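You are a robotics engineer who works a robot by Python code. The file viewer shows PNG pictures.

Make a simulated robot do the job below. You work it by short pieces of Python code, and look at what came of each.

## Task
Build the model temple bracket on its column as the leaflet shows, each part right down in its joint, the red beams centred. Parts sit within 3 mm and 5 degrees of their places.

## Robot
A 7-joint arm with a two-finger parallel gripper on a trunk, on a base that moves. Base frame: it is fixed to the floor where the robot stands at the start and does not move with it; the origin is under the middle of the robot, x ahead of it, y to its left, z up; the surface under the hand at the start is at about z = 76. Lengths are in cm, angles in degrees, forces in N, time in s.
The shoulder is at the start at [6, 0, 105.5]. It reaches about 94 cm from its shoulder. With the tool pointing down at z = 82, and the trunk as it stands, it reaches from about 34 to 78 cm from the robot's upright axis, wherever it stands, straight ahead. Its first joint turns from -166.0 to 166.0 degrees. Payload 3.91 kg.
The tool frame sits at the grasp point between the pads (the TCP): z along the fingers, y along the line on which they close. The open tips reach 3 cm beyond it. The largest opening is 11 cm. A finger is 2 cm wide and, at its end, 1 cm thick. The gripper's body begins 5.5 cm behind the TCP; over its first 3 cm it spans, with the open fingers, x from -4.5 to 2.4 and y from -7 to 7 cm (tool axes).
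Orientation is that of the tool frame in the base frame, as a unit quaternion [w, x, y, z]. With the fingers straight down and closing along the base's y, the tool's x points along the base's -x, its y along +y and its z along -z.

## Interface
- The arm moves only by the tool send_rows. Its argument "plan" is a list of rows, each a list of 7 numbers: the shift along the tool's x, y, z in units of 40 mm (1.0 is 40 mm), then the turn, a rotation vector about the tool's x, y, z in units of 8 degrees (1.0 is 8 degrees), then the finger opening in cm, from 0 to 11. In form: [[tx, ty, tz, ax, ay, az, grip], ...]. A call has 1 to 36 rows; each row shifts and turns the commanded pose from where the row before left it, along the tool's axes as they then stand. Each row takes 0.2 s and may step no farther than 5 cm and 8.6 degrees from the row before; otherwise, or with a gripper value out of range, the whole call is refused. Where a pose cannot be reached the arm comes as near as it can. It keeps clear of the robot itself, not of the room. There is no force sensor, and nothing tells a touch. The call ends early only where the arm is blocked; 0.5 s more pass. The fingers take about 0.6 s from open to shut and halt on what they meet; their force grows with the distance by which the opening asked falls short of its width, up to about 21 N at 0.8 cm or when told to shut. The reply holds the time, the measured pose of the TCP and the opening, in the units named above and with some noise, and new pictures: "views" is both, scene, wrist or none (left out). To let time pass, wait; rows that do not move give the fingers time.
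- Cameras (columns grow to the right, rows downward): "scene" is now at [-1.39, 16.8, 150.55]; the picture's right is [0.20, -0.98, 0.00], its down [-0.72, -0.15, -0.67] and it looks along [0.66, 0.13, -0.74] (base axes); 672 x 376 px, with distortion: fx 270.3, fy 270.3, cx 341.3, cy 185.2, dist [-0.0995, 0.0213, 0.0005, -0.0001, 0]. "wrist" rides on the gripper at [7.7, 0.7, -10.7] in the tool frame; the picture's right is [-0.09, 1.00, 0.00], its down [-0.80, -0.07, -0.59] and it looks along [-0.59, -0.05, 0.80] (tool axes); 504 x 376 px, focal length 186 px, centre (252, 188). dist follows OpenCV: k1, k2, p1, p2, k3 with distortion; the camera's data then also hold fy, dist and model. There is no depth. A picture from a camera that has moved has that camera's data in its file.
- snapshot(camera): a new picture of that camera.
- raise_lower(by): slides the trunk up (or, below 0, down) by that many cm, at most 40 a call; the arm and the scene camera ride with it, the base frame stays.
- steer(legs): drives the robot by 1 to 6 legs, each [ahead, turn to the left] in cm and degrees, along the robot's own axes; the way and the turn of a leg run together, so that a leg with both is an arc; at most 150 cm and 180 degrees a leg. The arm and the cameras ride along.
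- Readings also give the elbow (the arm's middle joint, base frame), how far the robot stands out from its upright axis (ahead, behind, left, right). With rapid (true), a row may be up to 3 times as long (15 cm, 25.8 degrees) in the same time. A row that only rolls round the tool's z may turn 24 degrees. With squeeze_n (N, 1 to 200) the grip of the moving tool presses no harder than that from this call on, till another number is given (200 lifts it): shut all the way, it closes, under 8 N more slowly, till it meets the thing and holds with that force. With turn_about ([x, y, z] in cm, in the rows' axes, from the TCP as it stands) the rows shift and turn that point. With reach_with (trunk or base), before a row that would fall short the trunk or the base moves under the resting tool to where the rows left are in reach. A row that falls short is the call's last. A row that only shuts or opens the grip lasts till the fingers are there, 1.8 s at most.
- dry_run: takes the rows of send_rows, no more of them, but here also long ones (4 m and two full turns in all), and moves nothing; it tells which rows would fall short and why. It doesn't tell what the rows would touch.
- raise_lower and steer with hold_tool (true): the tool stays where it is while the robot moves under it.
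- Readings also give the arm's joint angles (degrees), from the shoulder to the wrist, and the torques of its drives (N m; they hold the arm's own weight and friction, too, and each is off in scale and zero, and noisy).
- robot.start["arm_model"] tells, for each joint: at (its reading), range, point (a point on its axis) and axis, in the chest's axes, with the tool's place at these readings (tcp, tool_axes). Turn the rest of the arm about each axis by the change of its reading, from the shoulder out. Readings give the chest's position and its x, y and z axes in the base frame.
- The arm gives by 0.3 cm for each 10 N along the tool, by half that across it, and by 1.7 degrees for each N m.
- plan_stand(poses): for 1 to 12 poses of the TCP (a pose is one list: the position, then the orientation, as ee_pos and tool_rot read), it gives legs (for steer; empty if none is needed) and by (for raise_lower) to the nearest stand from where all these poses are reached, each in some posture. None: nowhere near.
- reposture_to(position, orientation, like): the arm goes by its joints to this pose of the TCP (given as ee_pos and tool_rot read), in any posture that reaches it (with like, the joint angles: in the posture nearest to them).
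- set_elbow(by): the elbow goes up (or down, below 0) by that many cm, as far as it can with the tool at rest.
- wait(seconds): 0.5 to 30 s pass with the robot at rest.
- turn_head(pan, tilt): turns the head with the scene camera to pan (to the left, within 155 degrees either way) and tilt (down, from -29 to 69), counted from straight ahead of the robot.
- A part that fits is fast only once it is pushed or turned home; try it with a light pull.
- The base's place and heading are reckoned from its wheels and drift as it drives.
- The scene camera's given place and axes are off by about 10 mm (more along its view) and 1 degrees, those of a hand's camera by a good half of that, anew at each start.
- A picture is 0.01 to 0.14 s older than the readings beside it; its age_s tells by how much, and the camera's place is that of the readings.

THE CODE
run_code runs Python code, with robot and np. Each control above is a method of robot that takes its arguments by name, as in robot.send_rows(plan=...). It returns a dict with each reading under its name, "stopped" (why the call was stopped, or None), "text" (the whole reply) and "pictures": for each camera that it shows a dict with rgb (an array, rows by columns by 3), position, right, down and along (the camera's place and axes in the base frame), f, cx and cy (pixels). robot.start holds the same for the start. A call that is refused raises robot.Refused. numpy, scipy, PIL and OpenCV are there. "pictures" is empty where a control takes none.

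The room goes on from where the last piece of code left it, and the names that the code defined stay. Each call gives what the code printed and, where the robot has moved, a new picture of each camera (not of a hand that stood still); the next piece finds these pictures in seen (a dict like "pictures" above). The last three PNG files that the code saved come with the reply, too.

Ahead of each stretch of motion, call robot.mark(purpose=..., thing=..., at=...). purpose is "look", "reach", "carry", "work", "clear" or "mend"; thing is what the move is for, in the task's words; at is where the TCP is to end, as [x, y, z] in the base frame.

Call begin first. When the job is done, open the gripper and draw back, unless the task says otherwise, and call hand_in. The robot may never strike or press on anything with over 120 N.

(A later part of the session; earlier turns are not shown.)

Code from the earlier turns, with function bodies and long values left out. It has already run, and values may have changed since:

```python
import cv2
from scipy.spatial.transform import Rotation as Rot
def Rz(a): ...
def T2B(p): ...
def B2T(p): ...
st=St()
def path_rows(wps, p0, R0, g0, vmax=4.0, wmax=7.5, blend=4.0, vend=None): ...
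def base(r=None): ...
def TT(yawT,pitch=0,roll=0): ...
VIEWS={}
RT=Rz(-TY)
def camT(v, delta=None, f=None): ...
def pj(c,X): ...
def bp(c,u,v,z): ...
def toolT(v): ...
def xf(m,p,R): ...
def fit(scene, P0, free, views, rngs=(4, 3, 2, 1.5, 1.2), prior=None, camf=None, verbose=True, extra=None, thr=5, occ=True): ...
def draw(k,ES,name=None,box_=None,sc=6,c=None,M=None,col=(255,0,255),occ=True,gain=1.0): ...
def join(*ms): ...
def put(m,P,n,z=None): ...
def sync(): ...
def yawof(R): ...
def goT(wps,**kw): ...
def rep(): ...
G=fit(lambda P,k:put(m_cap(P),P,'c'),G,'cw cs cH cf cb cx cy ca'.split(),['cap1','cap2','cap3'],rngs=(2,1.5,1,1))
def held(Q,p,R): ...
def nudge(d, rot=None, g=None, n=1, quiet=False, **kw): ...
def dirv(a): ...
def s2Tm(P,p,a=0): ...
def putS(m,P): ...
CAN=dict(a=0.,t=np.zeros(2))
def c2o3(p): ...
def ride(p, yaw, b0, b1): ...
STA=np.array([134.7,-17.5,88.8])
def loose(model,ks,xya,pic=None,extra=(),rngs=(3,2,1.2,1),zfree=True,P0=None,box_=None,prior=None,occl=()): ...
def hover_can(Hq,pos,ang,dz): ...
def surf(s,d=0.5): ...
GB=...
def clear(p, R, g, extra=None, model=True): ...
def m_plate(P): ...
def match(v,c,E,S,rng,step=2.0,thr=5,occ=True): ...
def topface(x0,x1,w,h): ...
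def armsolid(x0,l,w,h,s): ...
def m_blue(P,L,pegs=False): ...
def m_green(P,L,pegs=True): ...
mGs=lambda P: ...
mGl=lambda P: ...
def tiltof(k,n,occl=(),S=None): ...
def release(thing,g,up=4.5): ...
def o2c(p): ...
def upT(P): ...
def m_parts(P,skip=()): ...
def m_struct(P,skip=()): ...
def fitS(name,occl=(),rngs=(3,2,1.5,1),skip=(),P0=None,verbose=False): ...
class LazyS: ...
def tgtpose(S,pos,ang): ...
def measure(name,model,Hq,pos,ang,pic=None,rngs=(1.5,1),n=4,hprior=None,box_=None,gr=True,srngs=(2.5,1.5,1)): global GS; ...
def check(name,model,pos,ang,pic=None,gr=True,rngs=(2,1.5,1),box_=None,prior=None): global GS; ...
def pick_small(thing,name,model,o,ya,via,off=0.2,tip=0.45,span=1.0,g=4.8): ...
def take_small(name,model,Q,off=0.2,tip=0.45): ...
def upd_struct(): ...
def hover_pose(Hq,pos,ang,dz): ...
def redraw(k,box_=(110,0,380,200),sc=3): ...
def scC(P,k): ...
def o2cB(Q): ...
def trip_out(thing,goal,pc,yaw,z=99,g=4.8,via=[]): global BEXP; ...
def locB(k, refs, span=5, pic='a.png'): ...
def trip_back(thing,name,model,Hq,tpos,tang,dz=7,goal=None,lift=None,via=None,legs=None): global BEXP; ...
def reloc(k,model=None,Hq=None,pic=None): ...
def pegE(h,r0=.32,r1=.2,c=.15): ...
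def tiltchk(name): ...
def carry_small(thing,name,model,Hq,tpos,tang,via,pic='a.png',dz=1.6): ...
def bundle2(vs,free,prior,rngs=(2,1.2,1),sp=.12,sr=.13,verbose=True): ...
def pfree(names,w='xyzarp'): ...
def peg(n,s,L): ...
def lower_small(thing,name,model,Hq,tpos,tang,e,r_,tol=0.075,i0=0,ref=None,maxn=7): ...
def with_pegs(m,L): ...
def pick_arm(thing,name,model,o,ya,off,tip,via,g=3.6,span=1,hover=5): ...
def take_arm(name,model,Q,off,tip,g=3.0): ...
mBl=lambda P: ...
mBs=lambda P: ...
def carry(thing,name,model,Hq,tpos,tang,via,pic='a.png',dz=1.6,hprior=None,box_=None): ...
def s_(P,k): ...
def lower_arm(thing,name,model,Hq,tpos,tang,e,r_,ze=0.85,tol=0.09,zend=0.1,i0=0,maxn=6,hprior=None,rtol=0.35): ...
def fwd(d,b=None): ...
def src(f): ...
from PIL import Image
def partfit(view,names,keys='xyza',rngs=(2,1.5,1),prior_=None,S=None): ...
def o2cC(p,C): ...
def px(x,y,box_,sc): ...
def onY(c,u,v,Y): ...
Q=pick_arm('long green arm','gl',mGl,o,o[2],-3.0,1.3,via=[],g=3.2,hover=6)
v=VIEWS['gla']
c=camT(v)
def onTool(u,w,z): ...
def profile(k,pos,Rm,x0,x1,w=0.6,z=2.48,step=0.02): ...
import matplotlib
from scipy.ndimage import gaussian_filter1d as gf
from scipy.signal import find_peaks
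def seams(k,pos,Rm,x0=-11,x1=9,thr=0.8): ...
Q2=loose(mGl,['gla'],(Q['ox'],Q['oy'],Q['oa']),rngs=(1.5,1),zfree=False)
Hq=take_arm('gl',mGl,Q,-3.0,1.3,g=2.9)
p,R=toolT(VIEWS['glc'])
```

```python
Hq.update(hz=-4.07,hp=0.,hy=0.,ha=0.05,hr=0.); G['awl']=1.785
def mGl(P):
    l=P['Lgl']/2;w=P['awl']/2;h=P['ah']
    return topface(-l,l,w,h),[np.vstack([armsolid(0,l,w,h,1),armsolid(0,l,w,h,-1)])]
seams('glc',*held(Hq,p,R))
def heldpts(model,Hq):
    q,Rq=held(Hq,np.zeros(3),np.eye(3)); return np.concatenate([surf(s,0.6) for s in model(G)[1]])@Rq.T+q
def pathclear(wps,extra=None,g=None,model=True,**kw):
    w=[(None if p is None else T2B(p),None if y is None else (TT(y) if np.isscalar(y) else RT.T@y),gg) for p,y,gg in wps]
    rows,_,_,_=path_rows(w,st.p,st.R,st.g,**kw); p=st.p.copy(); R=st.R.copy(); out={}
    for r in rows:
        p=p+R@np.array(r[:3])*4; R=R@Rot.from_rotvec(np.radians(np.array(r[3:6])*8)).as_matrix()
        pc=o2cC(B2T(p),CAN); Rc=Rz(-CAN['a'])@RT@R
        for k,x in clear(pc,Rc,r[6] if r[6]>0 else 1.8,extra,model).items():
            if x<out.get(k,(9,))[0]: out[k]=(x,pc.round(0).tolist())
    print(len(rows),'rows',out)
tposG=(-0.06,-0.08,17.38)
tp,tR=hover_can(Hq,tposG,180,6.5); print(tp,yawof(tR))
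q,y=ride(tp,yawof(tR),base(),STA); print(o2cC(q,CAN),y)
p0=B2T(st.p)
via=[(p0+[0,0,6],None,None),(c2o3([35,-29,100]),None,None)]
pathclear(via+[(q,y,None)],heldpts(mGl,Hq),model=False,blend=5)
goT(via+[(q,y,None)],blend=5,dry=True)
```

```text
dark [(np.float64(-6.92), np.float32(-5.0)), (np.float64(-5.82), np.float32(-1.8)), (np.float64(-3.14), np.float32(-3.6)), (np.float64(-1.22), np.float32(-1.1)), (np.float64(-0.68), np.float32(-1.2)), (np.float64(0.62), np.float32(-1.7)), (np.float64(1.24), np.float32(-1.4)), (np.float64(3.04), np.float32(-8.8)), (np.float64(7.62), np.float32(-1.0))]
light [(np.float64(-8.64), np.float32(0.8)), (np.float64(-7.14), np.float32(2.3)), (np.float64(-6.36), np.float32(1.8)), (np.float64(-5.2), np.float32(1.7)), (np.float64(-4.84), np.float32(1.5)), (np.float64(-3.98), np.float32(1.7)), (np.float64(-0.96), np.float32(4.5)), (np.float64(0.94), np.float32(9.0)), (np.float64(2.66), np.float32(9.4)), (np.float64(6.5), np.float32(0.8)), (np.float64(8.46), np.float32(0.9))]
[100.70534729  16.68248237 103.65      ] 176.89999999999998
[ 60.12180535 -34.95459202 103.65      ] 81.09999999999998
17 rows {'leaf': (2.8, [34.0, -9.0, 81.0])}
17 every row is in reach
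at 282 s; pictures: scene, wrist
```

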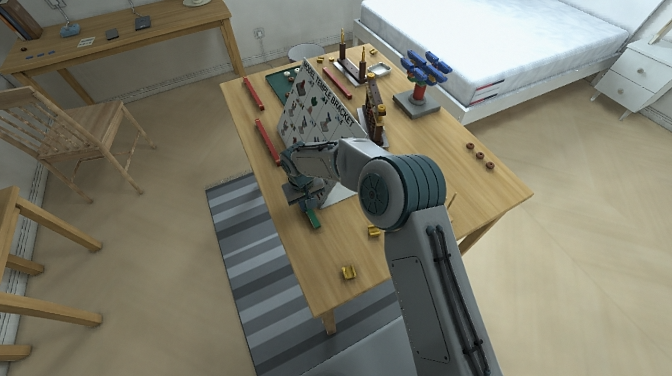

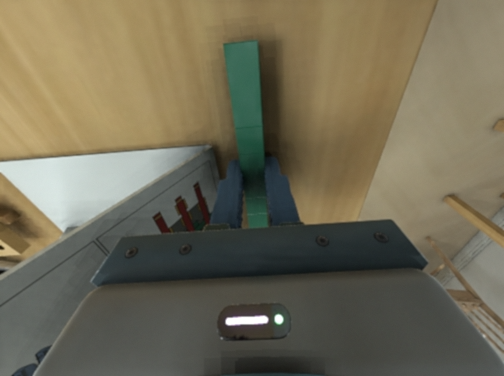

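```python
S=trip_back('long green arm','glh',mGl,Hq,tposG,180,dz=6.5,via=via)
p,R=toolT(VIEWS['glh']); seams('glh',*held(Hq,p,R),x1=2)
```

```text
t 286.5 T [ 67.21 -29.79 103.54] yaw 81.18 tilt [0.14 0.24] err [-0.18  0.27 -0.11] grip 1.76 J [-29.5, 21.3, 30.3, 106.1, -13.4, 57.0, -22.6] tq [-0.76, -14.51, 1.06, -7.24, -0.27, -0.13, -0.05]
stop None leg 2 base [144.35 -22.63  77.2 ] chest z [-0.0003, 0.0004, 1.0]
t 296.5 T [117.12  17.84 103.48] yaw 165.67 tilt [0.29 0.02] err [-0.8   0.16 -0.17] grip 1.76 J [-26.4, 17.8, 30.6, 109.0, -11.0, 56.3, -26.3] tq [-0.12, -13.74, 0.82, -7.82, -0.06, 0.05, -0.09]
coarse [  3.36 109.52  17.45 -12.15]
px=109.379(0.03) py=17.180(0.03) pa=-9.830(0.26) zt=75.742(0.03) sr=0.141(0.12) sp=-0.323(0.12) wx=0.010(0.03) wy=0.024(0.03) wa=0.549(0.26)
   {'glh': (213, 0.18)}
CAN -6.78 [10.27 11.93]
base canonical [137.23 -18.49  83.98]
dark [(np.float64(-8.14), np.float32(-0.9)), (np.float64(-6.96), np.float32(-6.3)), (np.float64(-5.08), np.float32(-3.5)), (np.float64(-3.18), np.float32(-6.1)), (np.float64(-1.72), np.float32(-5.0))]
light [(np.float64(-8.6), np.float32(1.5)), (np.float64(-7.16), np.float32(1.0)), (np.float64(-6.78), np.float32(1.3)), (np.float64(-5.28), np.float32(2.2)), (np.float64(-3.78), np.float32(3.5)), (np.float64(-2.44), np.float32(-1.9)), (np.float64(-0.9), np.float32(4.2)), (np.float64(0.92), np.float32(3.2))]
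at 296 s; pictures: scene, wrist, a.png
```

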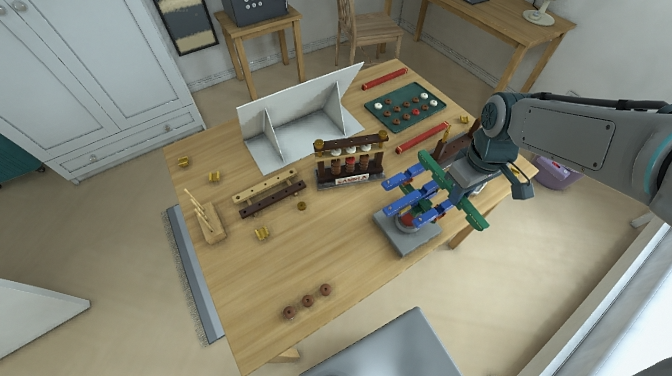

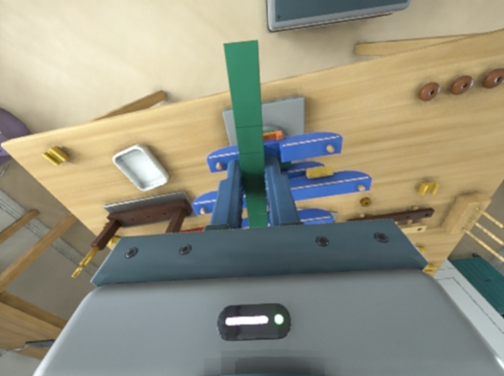

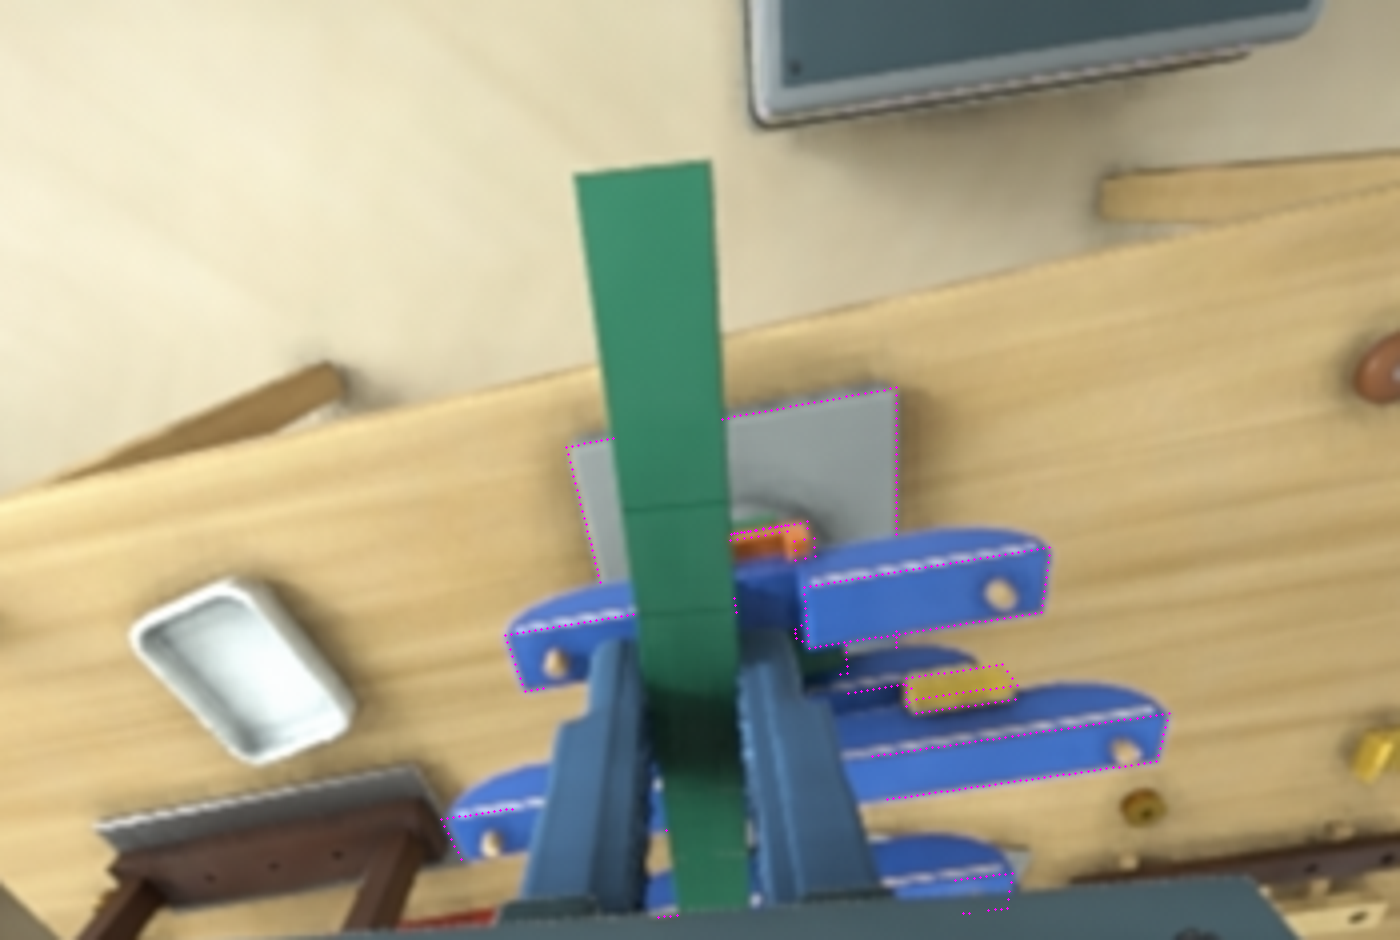

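```python
sync(); print(G['b2_x'],G['b3_x'],G['b4_x'],G['b2_y'],G['b3_y'],G['b4_y'])
Hq['hx']=2.96
tposG=(-0.06,-0.077,17.37)
tp,tR=hover_pose(Hq,tposG,180,2.95)
robot.mark(purpose='carry',thing='long green arm',at=list(T2B(tp-[0,0,2.95])))
r=goT([(tp+[0,0,1.8],tR,None),(tp,None,None)],vmax=2.0,blend=1.5); assert not r['stopped']
HG=dict(hx=.05,hy=.02,hz=.02,ha=.2,hp=.2,hr=.1)
H,e,r_=measure('glm',mGl,Hq,tposG,180,'a.png',srngs=(4,2.5,1.5,1),hprior=HG)
p,R=toolT(VIEWS['glm']); seams('glm',*held(H,p,R),x1=2)
```

```text
-0.0755730387397548 -6.04756811637638 5.942005916216512 -0.06934166841116843 -0.07651121547228382 -0.0826024552028131
t 298.7 T [112.47  16.45  99.99] yaw 170.75 tilt [ 0.22 -0.14] err [ 0.22 -0.21 -0.1 ] grip 1.76 J [-32.3, 23.9, 31.2, 107.2, -15.2, 53.2, -22.9] tq [-0.07, -16.33, 1.31, -7.7, -0.03, 0.09, -0.1]
 hand [2.98, -0.0, -4.07, 0.04, 0.02, -0.0] 69 | col [109.37, 17.01, -9.89, 75.7, 0.31, -0.35, 0.01, 0.04, 0.63] 381 
   ERR [ 0.25 -0.05  2.84] rot [-0.45  0.12  0.04] tq [-0.07, -16.33, 1.31, -7.7]
dark [(np.float64(-6.98), np.float32(-6.7)), (np.float64(-5.1), np.float32(-3.3)), (np.float64(-4.4), np.float32(1.4)), (np.float64(-3.18), np.float32(-5.9)), (np.float64(-1.84), np.float32(-3.5))]
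light [(np.float64(-7.16), np.float32(0.8)), (np.float64(-6.78), np.float32(1.4)), (np.float64(-5.3), np.float32(2.3)), (np.float64(-4.88), np.float32(2.2)), (np.float64(-3.7), np.float32(3.5)), (np.float64(-2.4), np.float32(-2.4)), (np.float64(-0.9), np.float32(3.5)), (np.float64(0.92), np.float32(3.6))]
at 299 s; pictures: scene, wrist, a.png
```

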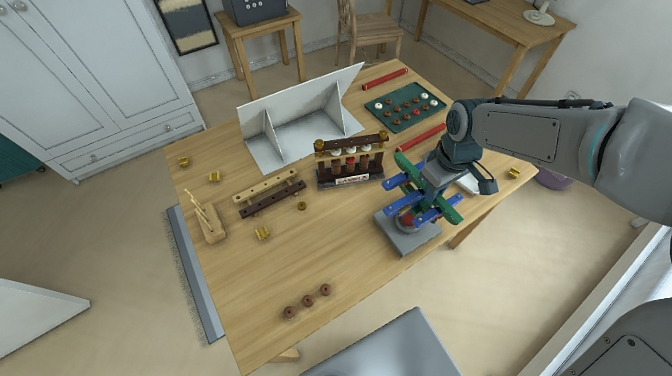

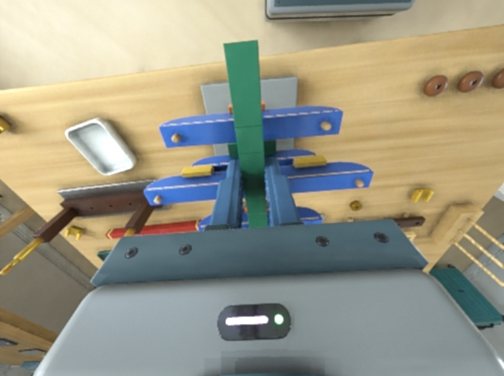

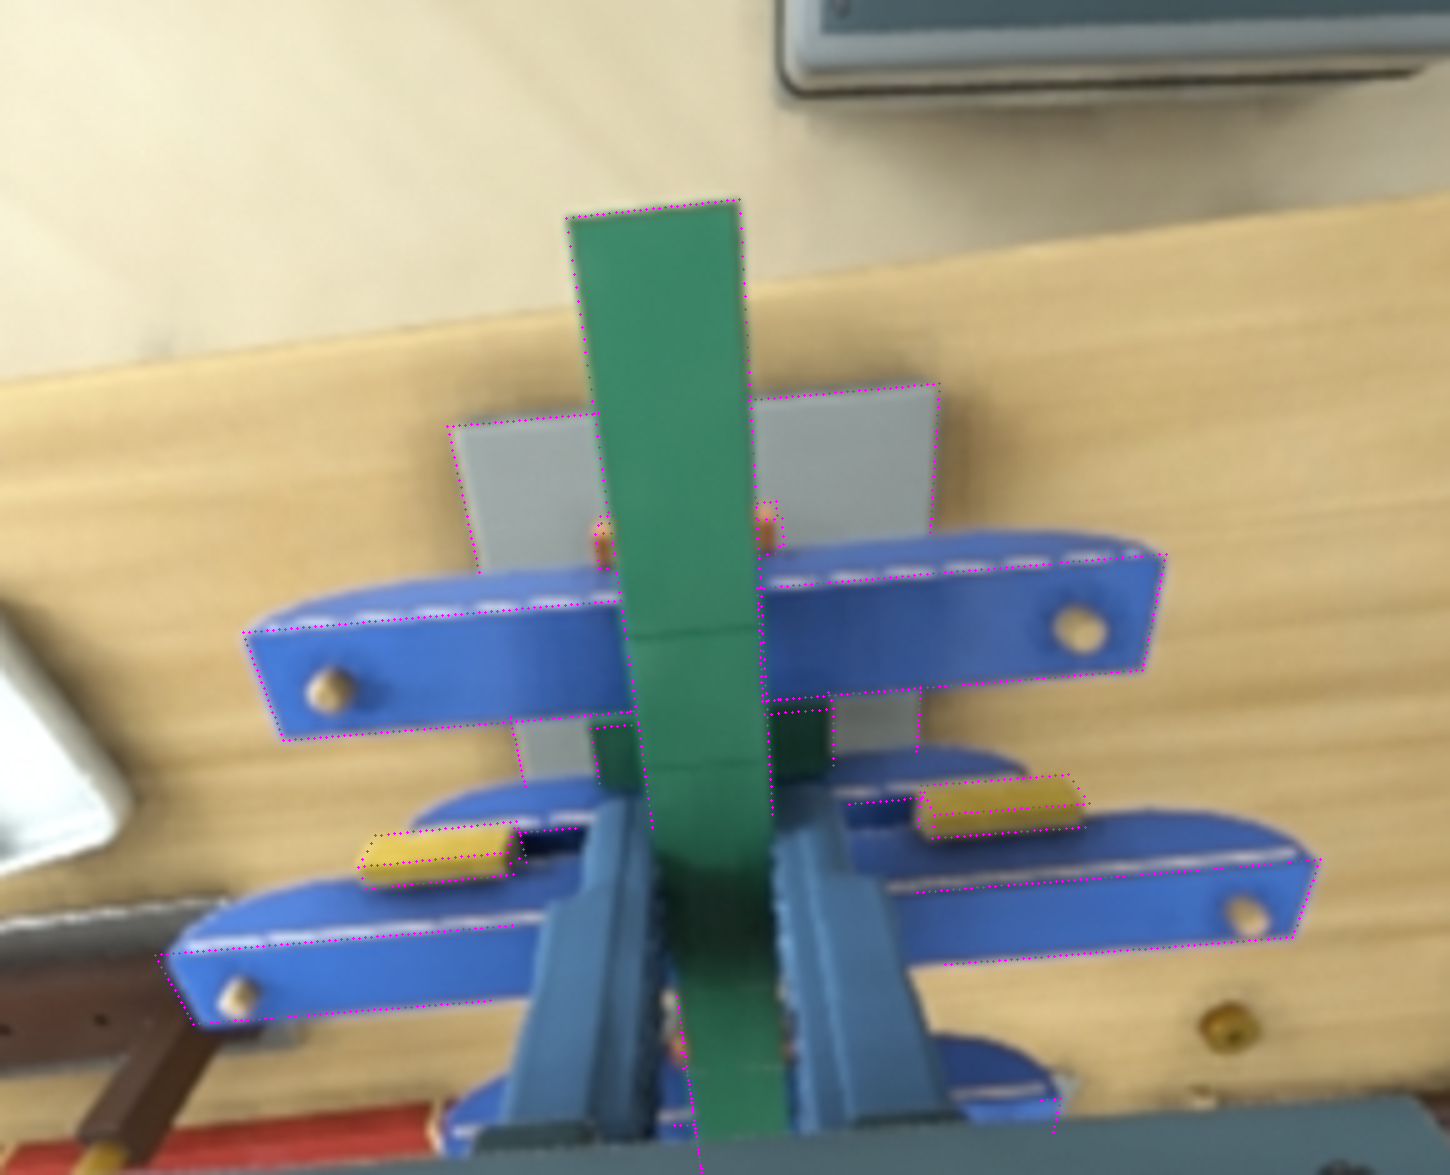

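```python
G['Ll']=22.7; Hq=H
robot.mark(purpose='work',thing='long green arm',at=list(st.p-[0,0,e[2]]))
p0=B2T(st.p); R0=Rot.from_rotvec(np.radians(-r_*[.6,.6,.8])).as_matrix()@RT@st.R
goT([(p0+[-e[0]*.9,-e[1]*.9,-0.2],R0,None),(p0+[-e[0]*.9,-e[1]*.9,-(e[2]-1.6)],None,None)],vmax=0.8,blend=0.2,quiet=True)
H,e,r_=measure('gln',mGl,Hq,tposG,180,'a.png',hprior=HG); print(tiltchk('gln'))
_=partfit('gln',['b2','b4'],'xyza',S=GS)
```

```text
hand [2.98, 0.0, -4.07, 0.05, 0.04, -0.01] 69 | col [109.43, 17.03, -9.71, 75.89, 0.11, -0.23, -0.0, 0.04, 0.71] 400 
   ERR [-0.02 -0.06  1.79] rot [-0.24  0.04  0.01] tq [-0.89, -15.21, 1.48, -7.62]
(array([ 0.80078834, -0.37925664]), 406)
b2 {'x': (-0.06, 0.02), 'y': (-0.11, 0.02), 'z': (17.37, 0.02), 'a': (90.18, 0.08)} 81
b4 {'x': (5.97, 0.01), 'y': (-0.12, 0.01), 'z': (17.4, 0.02), 'a': (89.42, 0.08)} 110
at 300 s; pictures: scene, wrist, a.png
```

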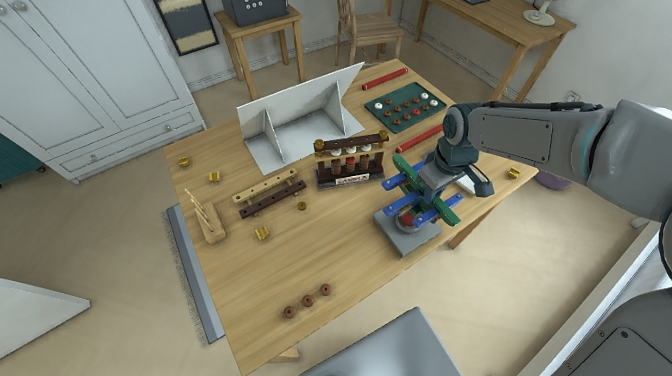

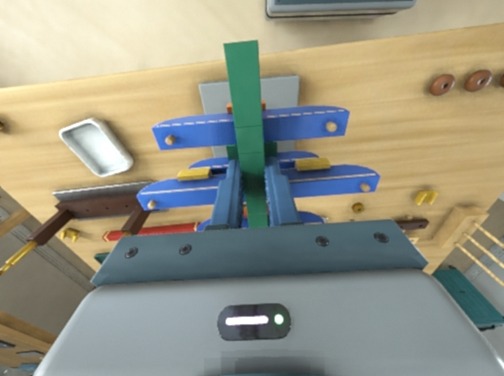

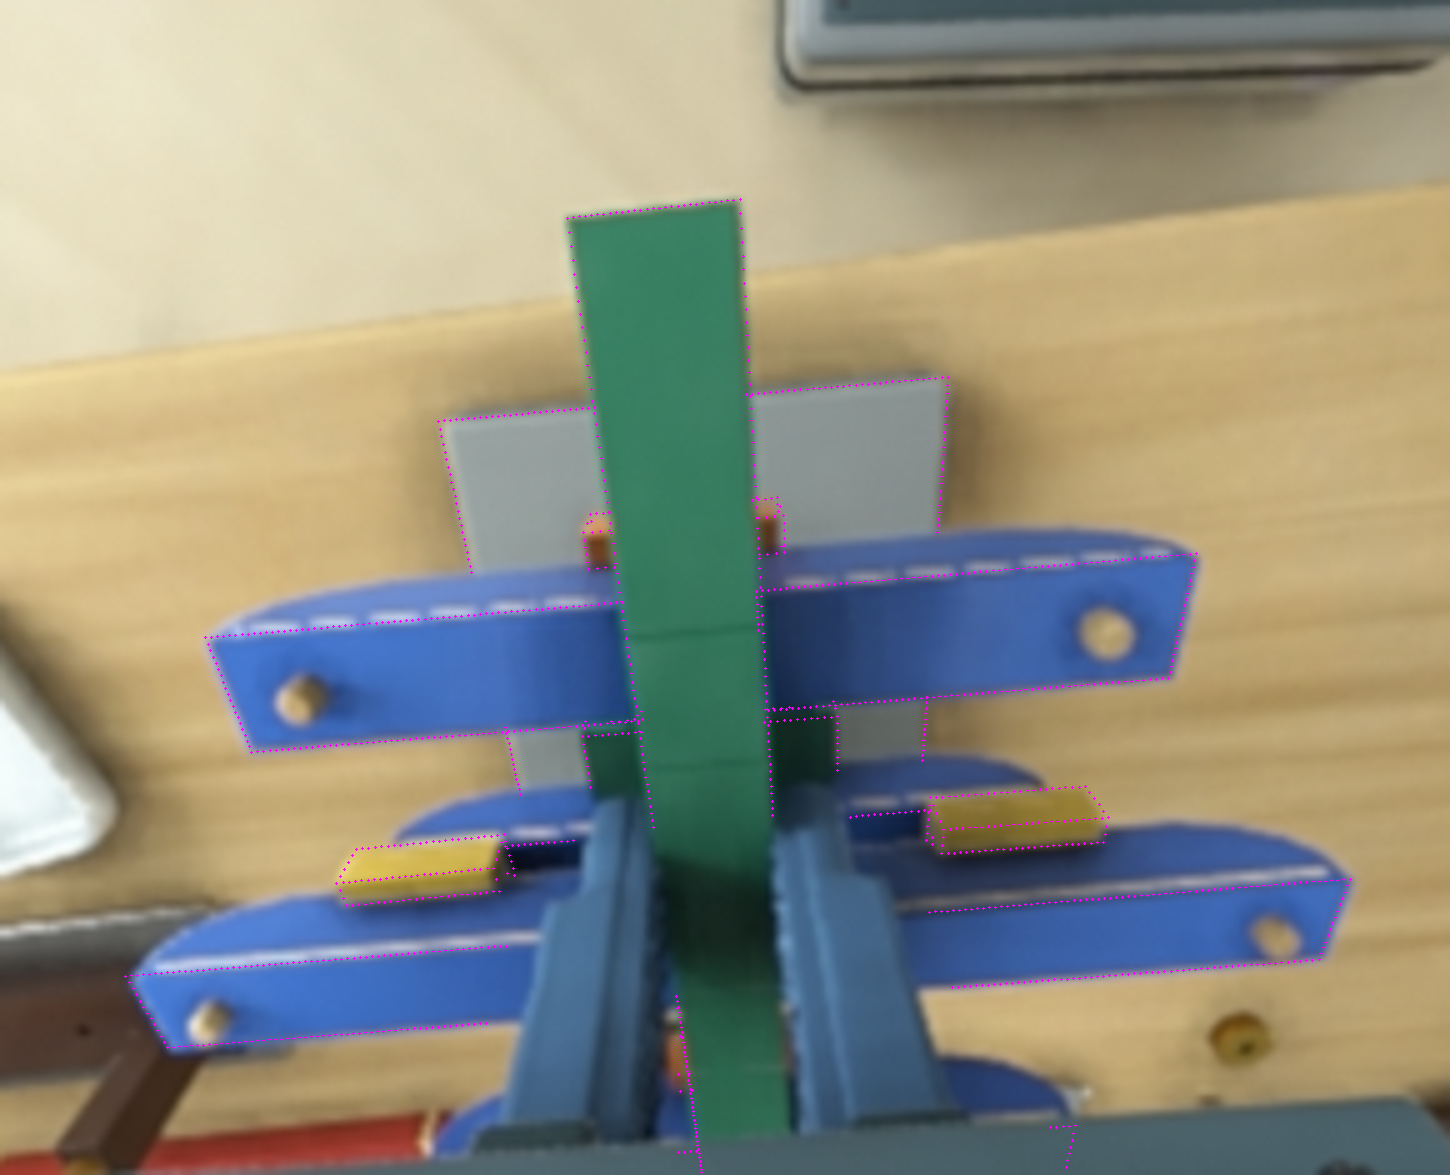

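```python
tposG=(-0.05,-0.11,17.37)
nudge([0.02,0.02,-(e[2]-0.9)],rot=[.1,0,0],n=3,quiet=True)
H,e,r_=measure('glo',mGl,Hq,tposG,180,'a.png',hprior=dict(HG,hz=.1,hp=.5)); print(tiltchk('glo'))
_=partfit('glo',['b2','b4'],'xyzar',S=GS)
p,R=toolT(VIEWS['glo']); seams('glo',*held(Hq,p,R),x1=2)
```

```text
hand [2.98, -0.0, -4.02, -0.01, 0.04, 0.0] 69 | col [109.21, 17.14, -9.83, 75.75, -0.26, -0.59, -0.02, 0.03, 1.0] 378 
   ERR [ 0.08 -0.05  1.31] rot [ 0.53  1.08 -0.34] tq [-1.33, -11.7, 0.36, -5.29]
(array([-0.27936801, -1.10967259]), 367)
b2 {'x': (0.01, 0.02), 'y': (-0.09, 0.04), 'z': (17.43, 0.02), 'a': (90.4, 0.3), 'r': (-0.39, 0.31)} 73
b4 {'x': (5.97, 0.01), 'y': (-0.17, 0.01), 'z': (17.42, 0.02), 'a': (90.39, 0.15), 'r': (-1.87, 0.27)} 114
dark [(np.float64(-6.98), np.float32(-7.7)), (np.float64(-5.1), np.float32(-3.5)), (np.float64(-4.4), np.float32(1.4)), (np.float64(-2.9), np.float32(-5.7)), (np.float64(-2.02), np.float32(-3.5))]
light [(np.float64(-6.34), np.float32(1.6)), (np.float64(-5.28), np.float32(2.3)), (np.float64(-4.9), np.float32(2.4)), (np.float64(-3.76), np.float32(4.8)), (np.float64(-2.32), np.float32(-2.7)), (np.float64(-0.9), np.float32(3.7)), (np.float64(0.92), np.float32(3.6))]
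at 301 s; pictures: scene, wrist, a.png
```

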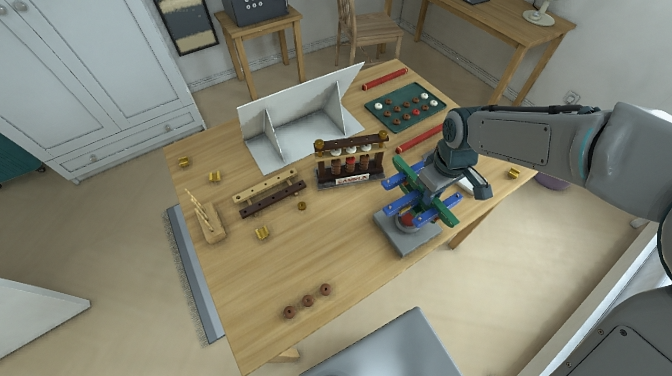

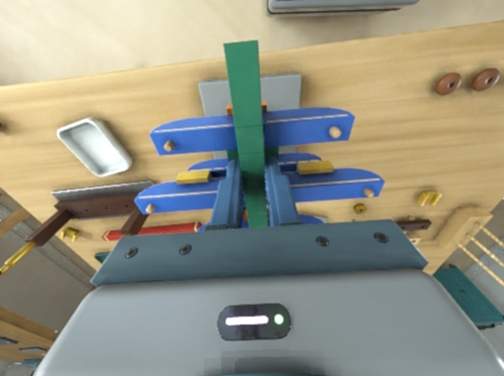

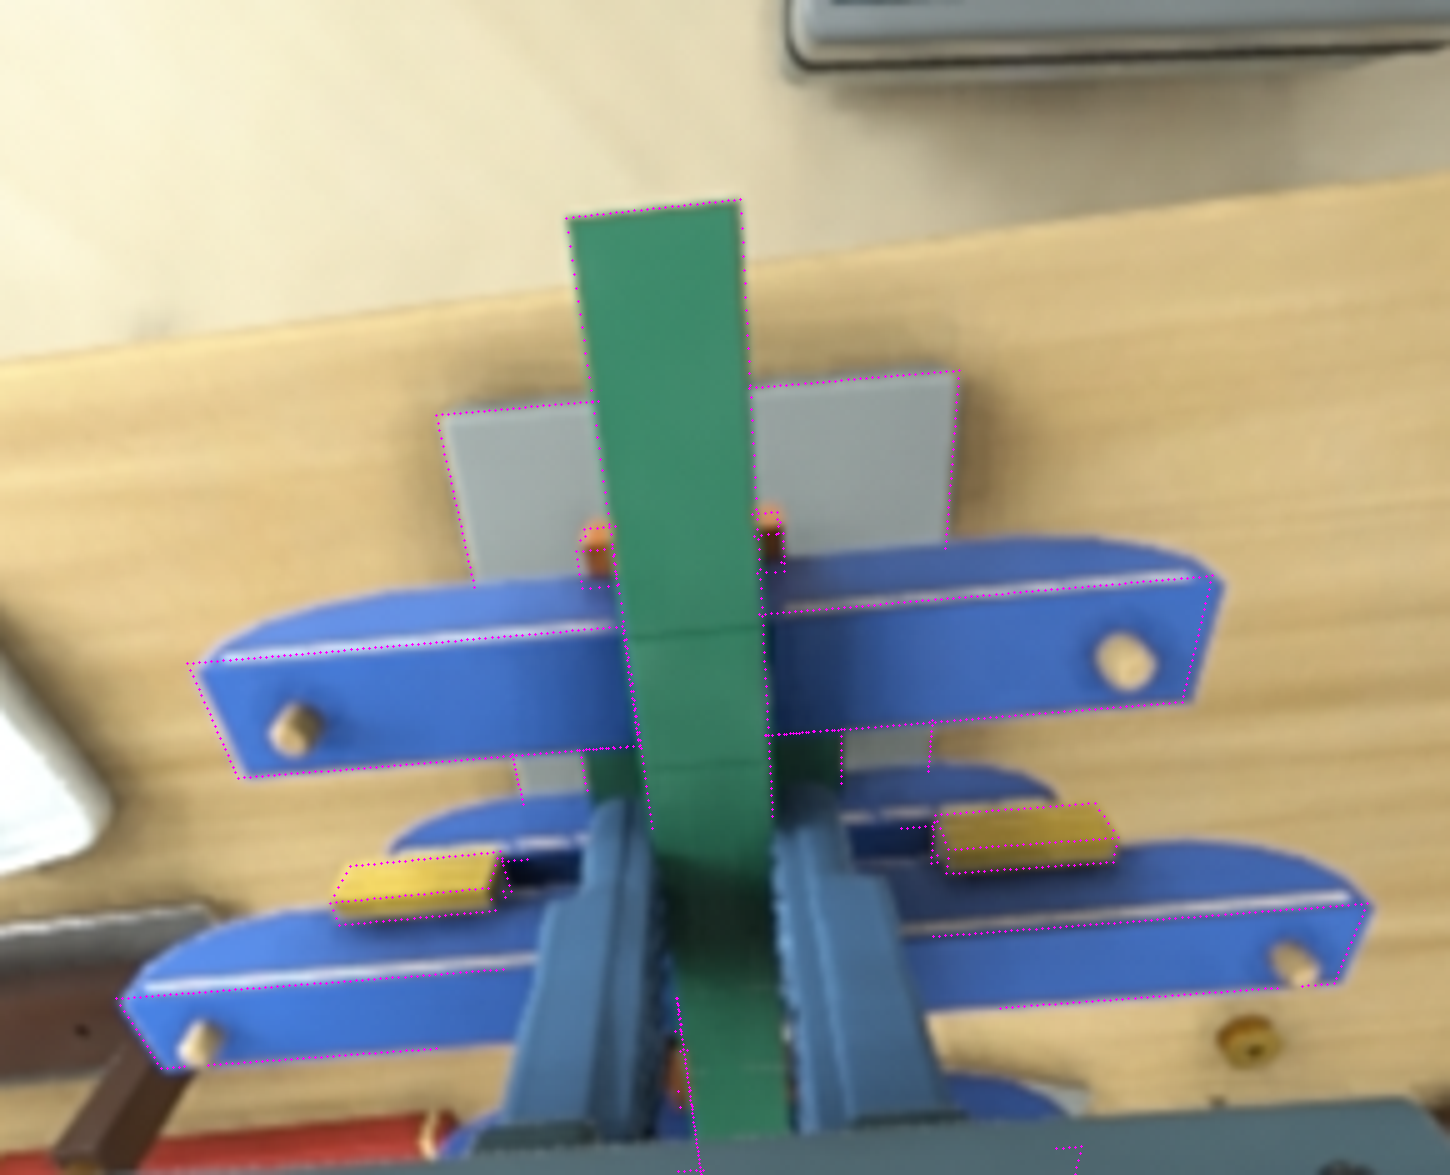

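```python
def zoom(ks,box_,sc,name,gain=1.5):
    ims=[np.array(Image.fromarray(np.clip(VIEWS[k]['rgb'][box_[1]:box_[3],box_[0]:box_[2]]*gain,0,255).astype(np.uint8)).resize(((box_[2]-box_[0])*sc,(box_[3]-box_[1])*sc),Image.BICUBIC)) for k in ks]
    Image.fromarray(np.hstack(ims)).save(name)
zoom(['glm','gln','glo'],(222,95,278,235),8,'a.png',1.7)
rep()
```

```text
t 300.8 T [112.16  16.53  98.41] yaw 170.85 tilt [-0.53  0.28] err [ 0.12 -0.19  0.45] grip 1.76 J [-33.0, 25.4, 30.5, 108.3, -16.4, 50.1, -21.8] tq [-1.33, -11.7, 0.36, -5.29, -0.32, -0.16, -0.05]
at 301 s; pictures: a.png
```

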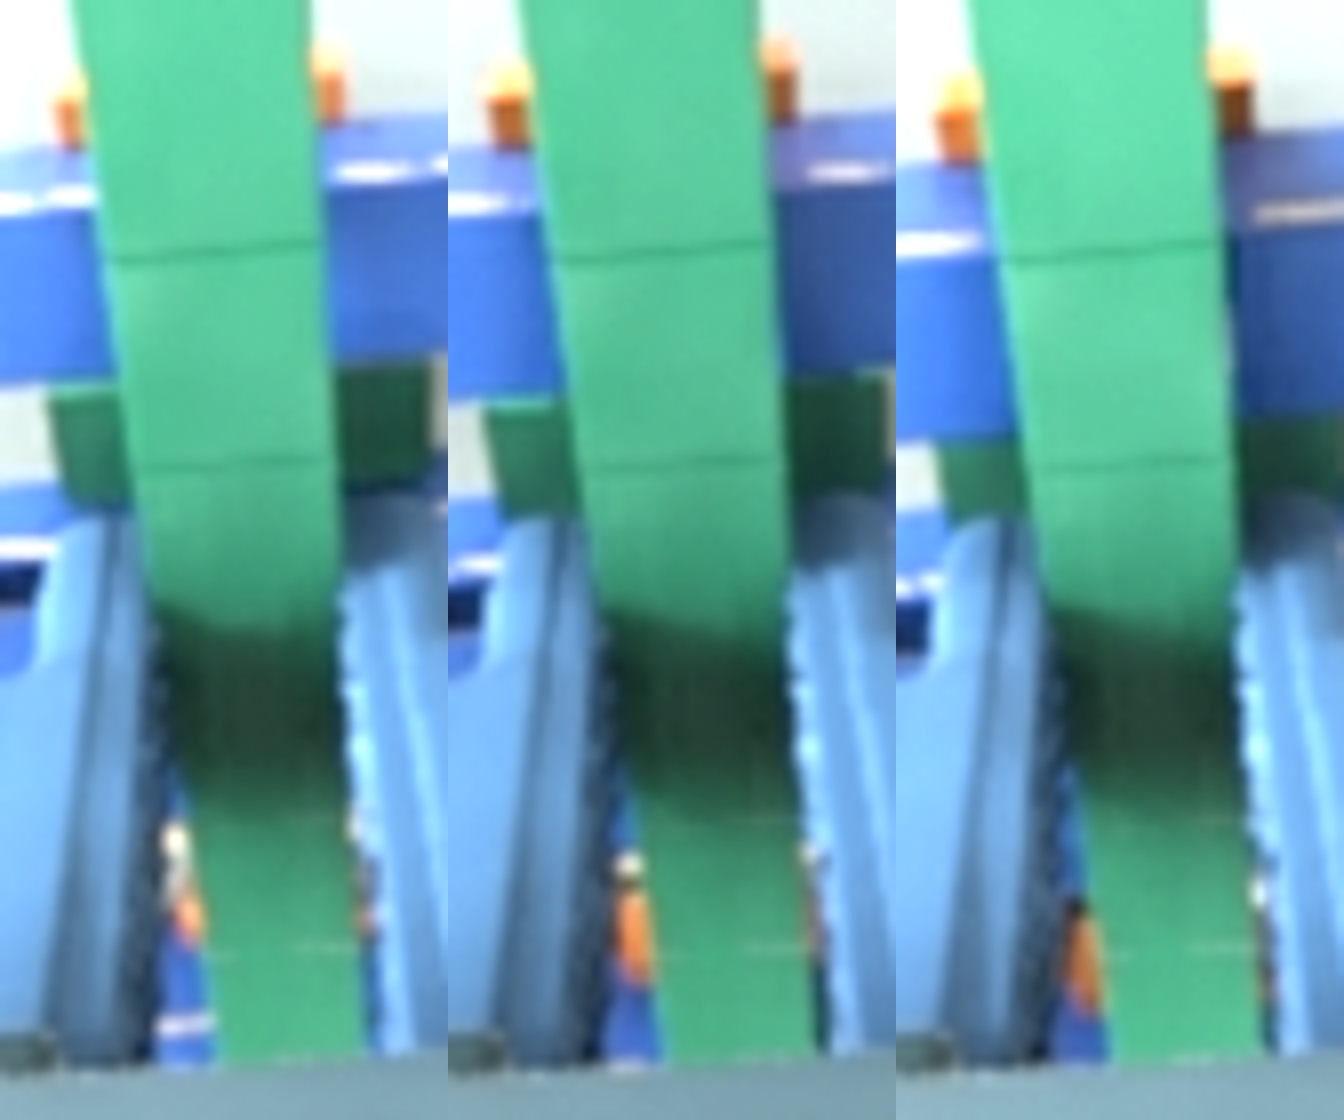

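```python
def fitS2(name,occl,skip,rngs=(2.5,1.5,1),sr=.6):
    P0=dict(VIEWS[name].get('S',G)); P0.update({k:G[k] for k in G if '_' in k}); pl=m_plate(P0); up=m_parts(P0,skip); full=m_parts(P0)
    def s_str(P,k):
        a=putS(join(pl,xf((up[0],[]),*upT(P))),P); return a[0],LazyS(P,pl,full,occl)
    return fit(s_str,P0,'px py pa zt sr sp wa'.split(),[name],rngs=rngs,prior=dict(zt=.3,sr=(0,sr),sp=(0,sr),wa=.6),verbose=False)
for k in['glm','gln','glo']:
    v=VIEWS[k]; S2=fitS2(k,v['occ'],('b4','o2','b3','o1'))
    p,R=toolT(v); q,Qr=held(Hq,p,R); tp,tR=tgtpose(S2,(0,0,17.37),180); ps,Rs=s2Tm(S2,[0,0,0])
    print(k,[round(S2[f],2) for f in('px','py','pa','zt','sr','sp','wa')],'green in struct',(Rz(-S2['wa'])@Rs.T@(q-tp)).round(2),np.degrees(Rot.from_matrix(Qr@tR.T).as_rotvec()).round(2))
    _=partfit(k,['b2','b4','o2','y1','y2'],'xyzar',S=S2,rngs=(3,2,1))
draw('glo',putS(m_struct(S2),S2),'a.png',(110,60,400,235),5)
```

```text
glm [109.36, 17.04, -9.85, 75.68, 0.03, -0.37, 0.95] green in struct [ 0.23 -0.13  2.86] [-0.17  0.13 -0.32]
b2 {'x': (-0.14, 0.02), 'y': (-0.12, 0.08), 'z': (17.27, 0.03), 'a': (90.18, 0.63), 'r': (-0.2, 0.77)} 77
b4 {'x': (5.97, 0.01), 'y': (-0.18, 0.01), 'z': (17.38, 0.02), 'a': (88.78, 0.16), 'r': (0.86, 0.33)} 101
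o2 {'x': (5.89, 0.05), 'y': (0.01, 0.04), 'z': (16.01, 0.19), 'a': (-0.26, 0.86), 'r': (-0.13, 0.96)} 19
y1 {'x': (-0.03, 0.09), 'y': (5.95, 0.07), 'z': (16.07, 0.16), 'a': (90.94, 1.08), 'r': (-0.04, 0.93)} 48
y2 {'x': (-0.05, 0.09), 'y': (-5.96, 0.06), 'z': (16.04, 0.15), 'a': (89.66, 1.16), 'r': (-0.15, 0.96)} 51
gln [109.42, 17.07, -9.67, 75.87, -0.13, -0.31, 1.01] green in struct [-0.03 -0.18  1.81] [-0.01  0.14 -0.36]
b2 {'x': (-0.03, 0.02), 'y': (-0.09, 0.04), 'z': (17.4, 0.02), 'a': (90.31, 0.3), 'r': (-0.35, 0.34)} 84
b4 {'x': (6.01, 0.01), 'y': (-0.14, 0.01), 'z': (17.44, 0.02), 'a': (90.15, 0.14), 'r': (-2.36, 0.28)} 112
o2 {'x': (5.93, 0.05), 'y': (0.01, 0.04), 'z': (16.16, 0.17), 'a': (-0.57, 0.75), 'r': (-0.16, 0.95)} 23
y1 {'x': (-0.03, 0.09), 'y': (5.95, 0.08), 'z': (16.06, 0.15), 'a': (91.05, 1.14), 'r': (-0.0, 0.92)} 50
y2 {'x': (-0.04, 0.09), 'y': (-5.98, 0.06), 'z': (16.05, 0.15), 'a': (89.37, 1.15), 'r': (-0.16, 0.93)} 53
glo [109.22, 17.12, -9.85, 75.77, -0.2, -0.55, 1.0] green in struct [ 0.03 -0.14  1.23] [ 0.47  1.06 -0.27]
b2 {'x': (-0.01, 0.02), 'y': (-0.07, 0.04), 'z': (17.41, 0.02), 'a': (90.4, 0.3), 'r': (-0.43, 0.31)} 73
b4 {'x': (5.95, 0.01), 'y': (-0.15, 0.01), 'z': (17.41, 0.02), 'a': (90.43, 0.15), 'r': (-1.94, 0.27)} 114
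o2 {'x': (6.02, 0.05), 'y': (0.02, 0.04), 'z': (16.09, 0.19), 'a': (-0.23, 0.75), 'r': (-0.14, 0.95)} 22
y1 {'x': (-0.03, 0.09), 'y': (6.0, 0.08), 'z': (16.05, 0.14), 'a': (89.42, 1.1), 'r': (-0.17, 0.89)} 44
y2 {'x': (-0.06, 0.08), 'y': (-6.02, 0.06), 'z': (16.03, 0.13), 'a': (90.23, 1.05), 'r': (-0.06, 0.93)} 49
at 301 s; pictures: a.png
```

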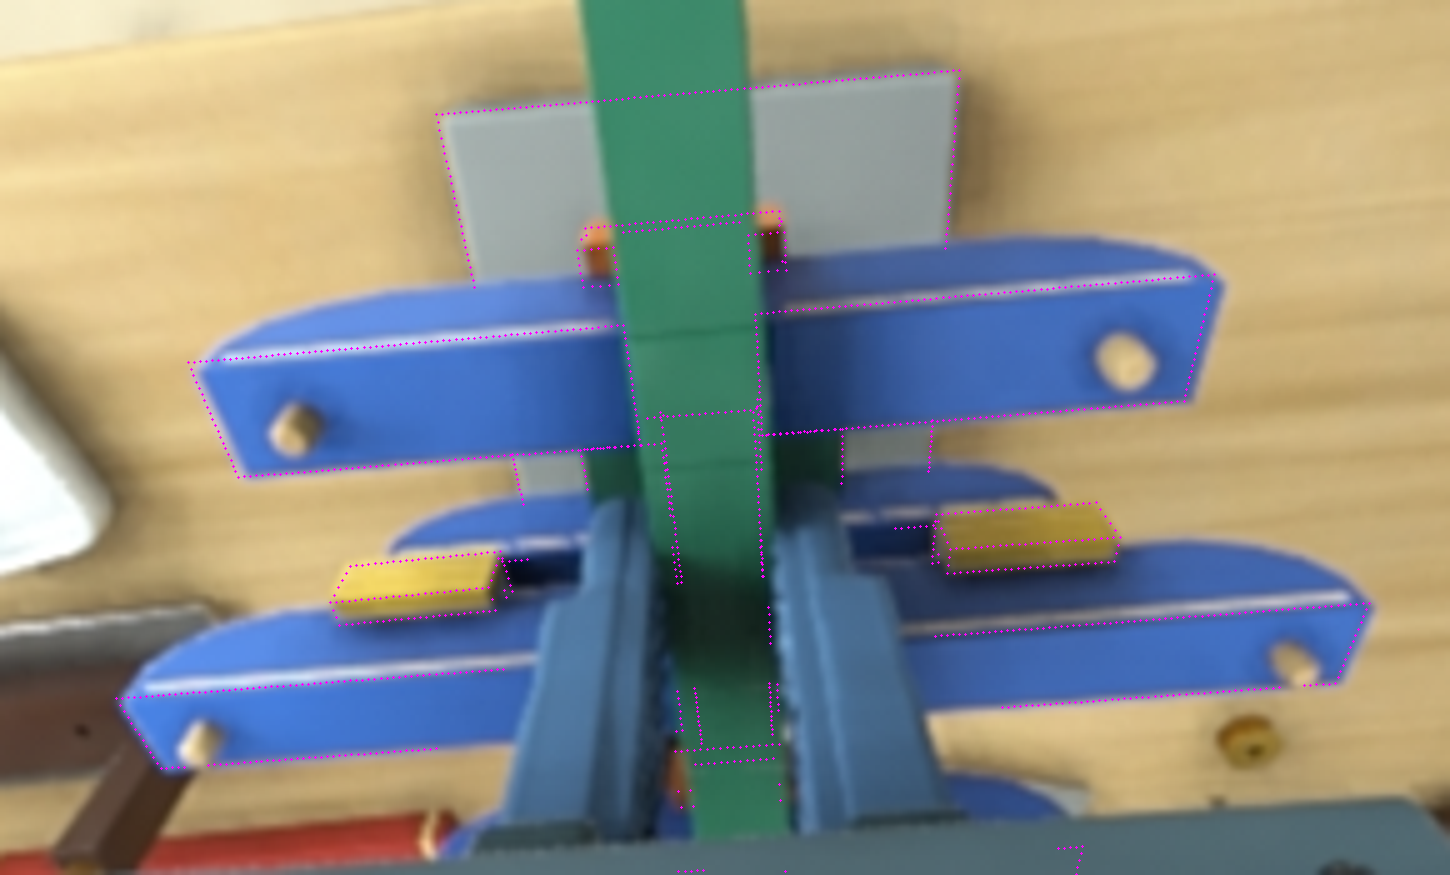

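```python
robot.mark(purpose='mend',thing='long green arm',at=list(st.p+[0,0,0.55]))
nudge([0,0,0.55],n=1,quiet=True)
H,e,r_=measure('glp',mGl,Hq,tposG,180,'a.png',hprior=dict(HG,hz=.1,hp=.5)); print(tiltchk('glp'))
p,R=toolT(VIEWS['glp']); seams('glp',*held(Hq,p,R),x1=2)
zoom(['gln','glo','glp'],(222,95,278,235),8,'b.png',1.7)
```

```text
hand [2.98, -0.0, -4.03, 0.0, 0.03, 0.0] 69 | col [109.27, 17.05, -9.91, 75.8, 0.15, -0.44, 0.01, 0.03, 0.74] 406 
   ERR [0.08 0.06 1.37] rot [0.07 0.42 0.01] tq [-1.02, -15.83, 1.59, -7.31]
(array([ 0.24169354, -0.63996378]), 412)
dark [(np.float64(-6.98), np.float32(-7.1)), (np.float64(-5.1), np.float32(-3.3)), (np.float64(-4.4), np.float32(1.3)), (np.float64(-2.98), np.float32(-5.7))]
light [(np.float64(-7.28), np.float32(0.8)), (np.float64(-6.8), np.float32(0.9)), (np.float64(-5.3), np.float32(2.6)), (np.float64(-4.88), np.float32(2.4)), (np.float64(-3.76), np.float32(4.8)), (np.float64(-0.9), np.float32(3.4)), (np.float64(0.92), np.float32(3.6))]
at 302 s; pictures: scene, wrist, a.png, b.png
```

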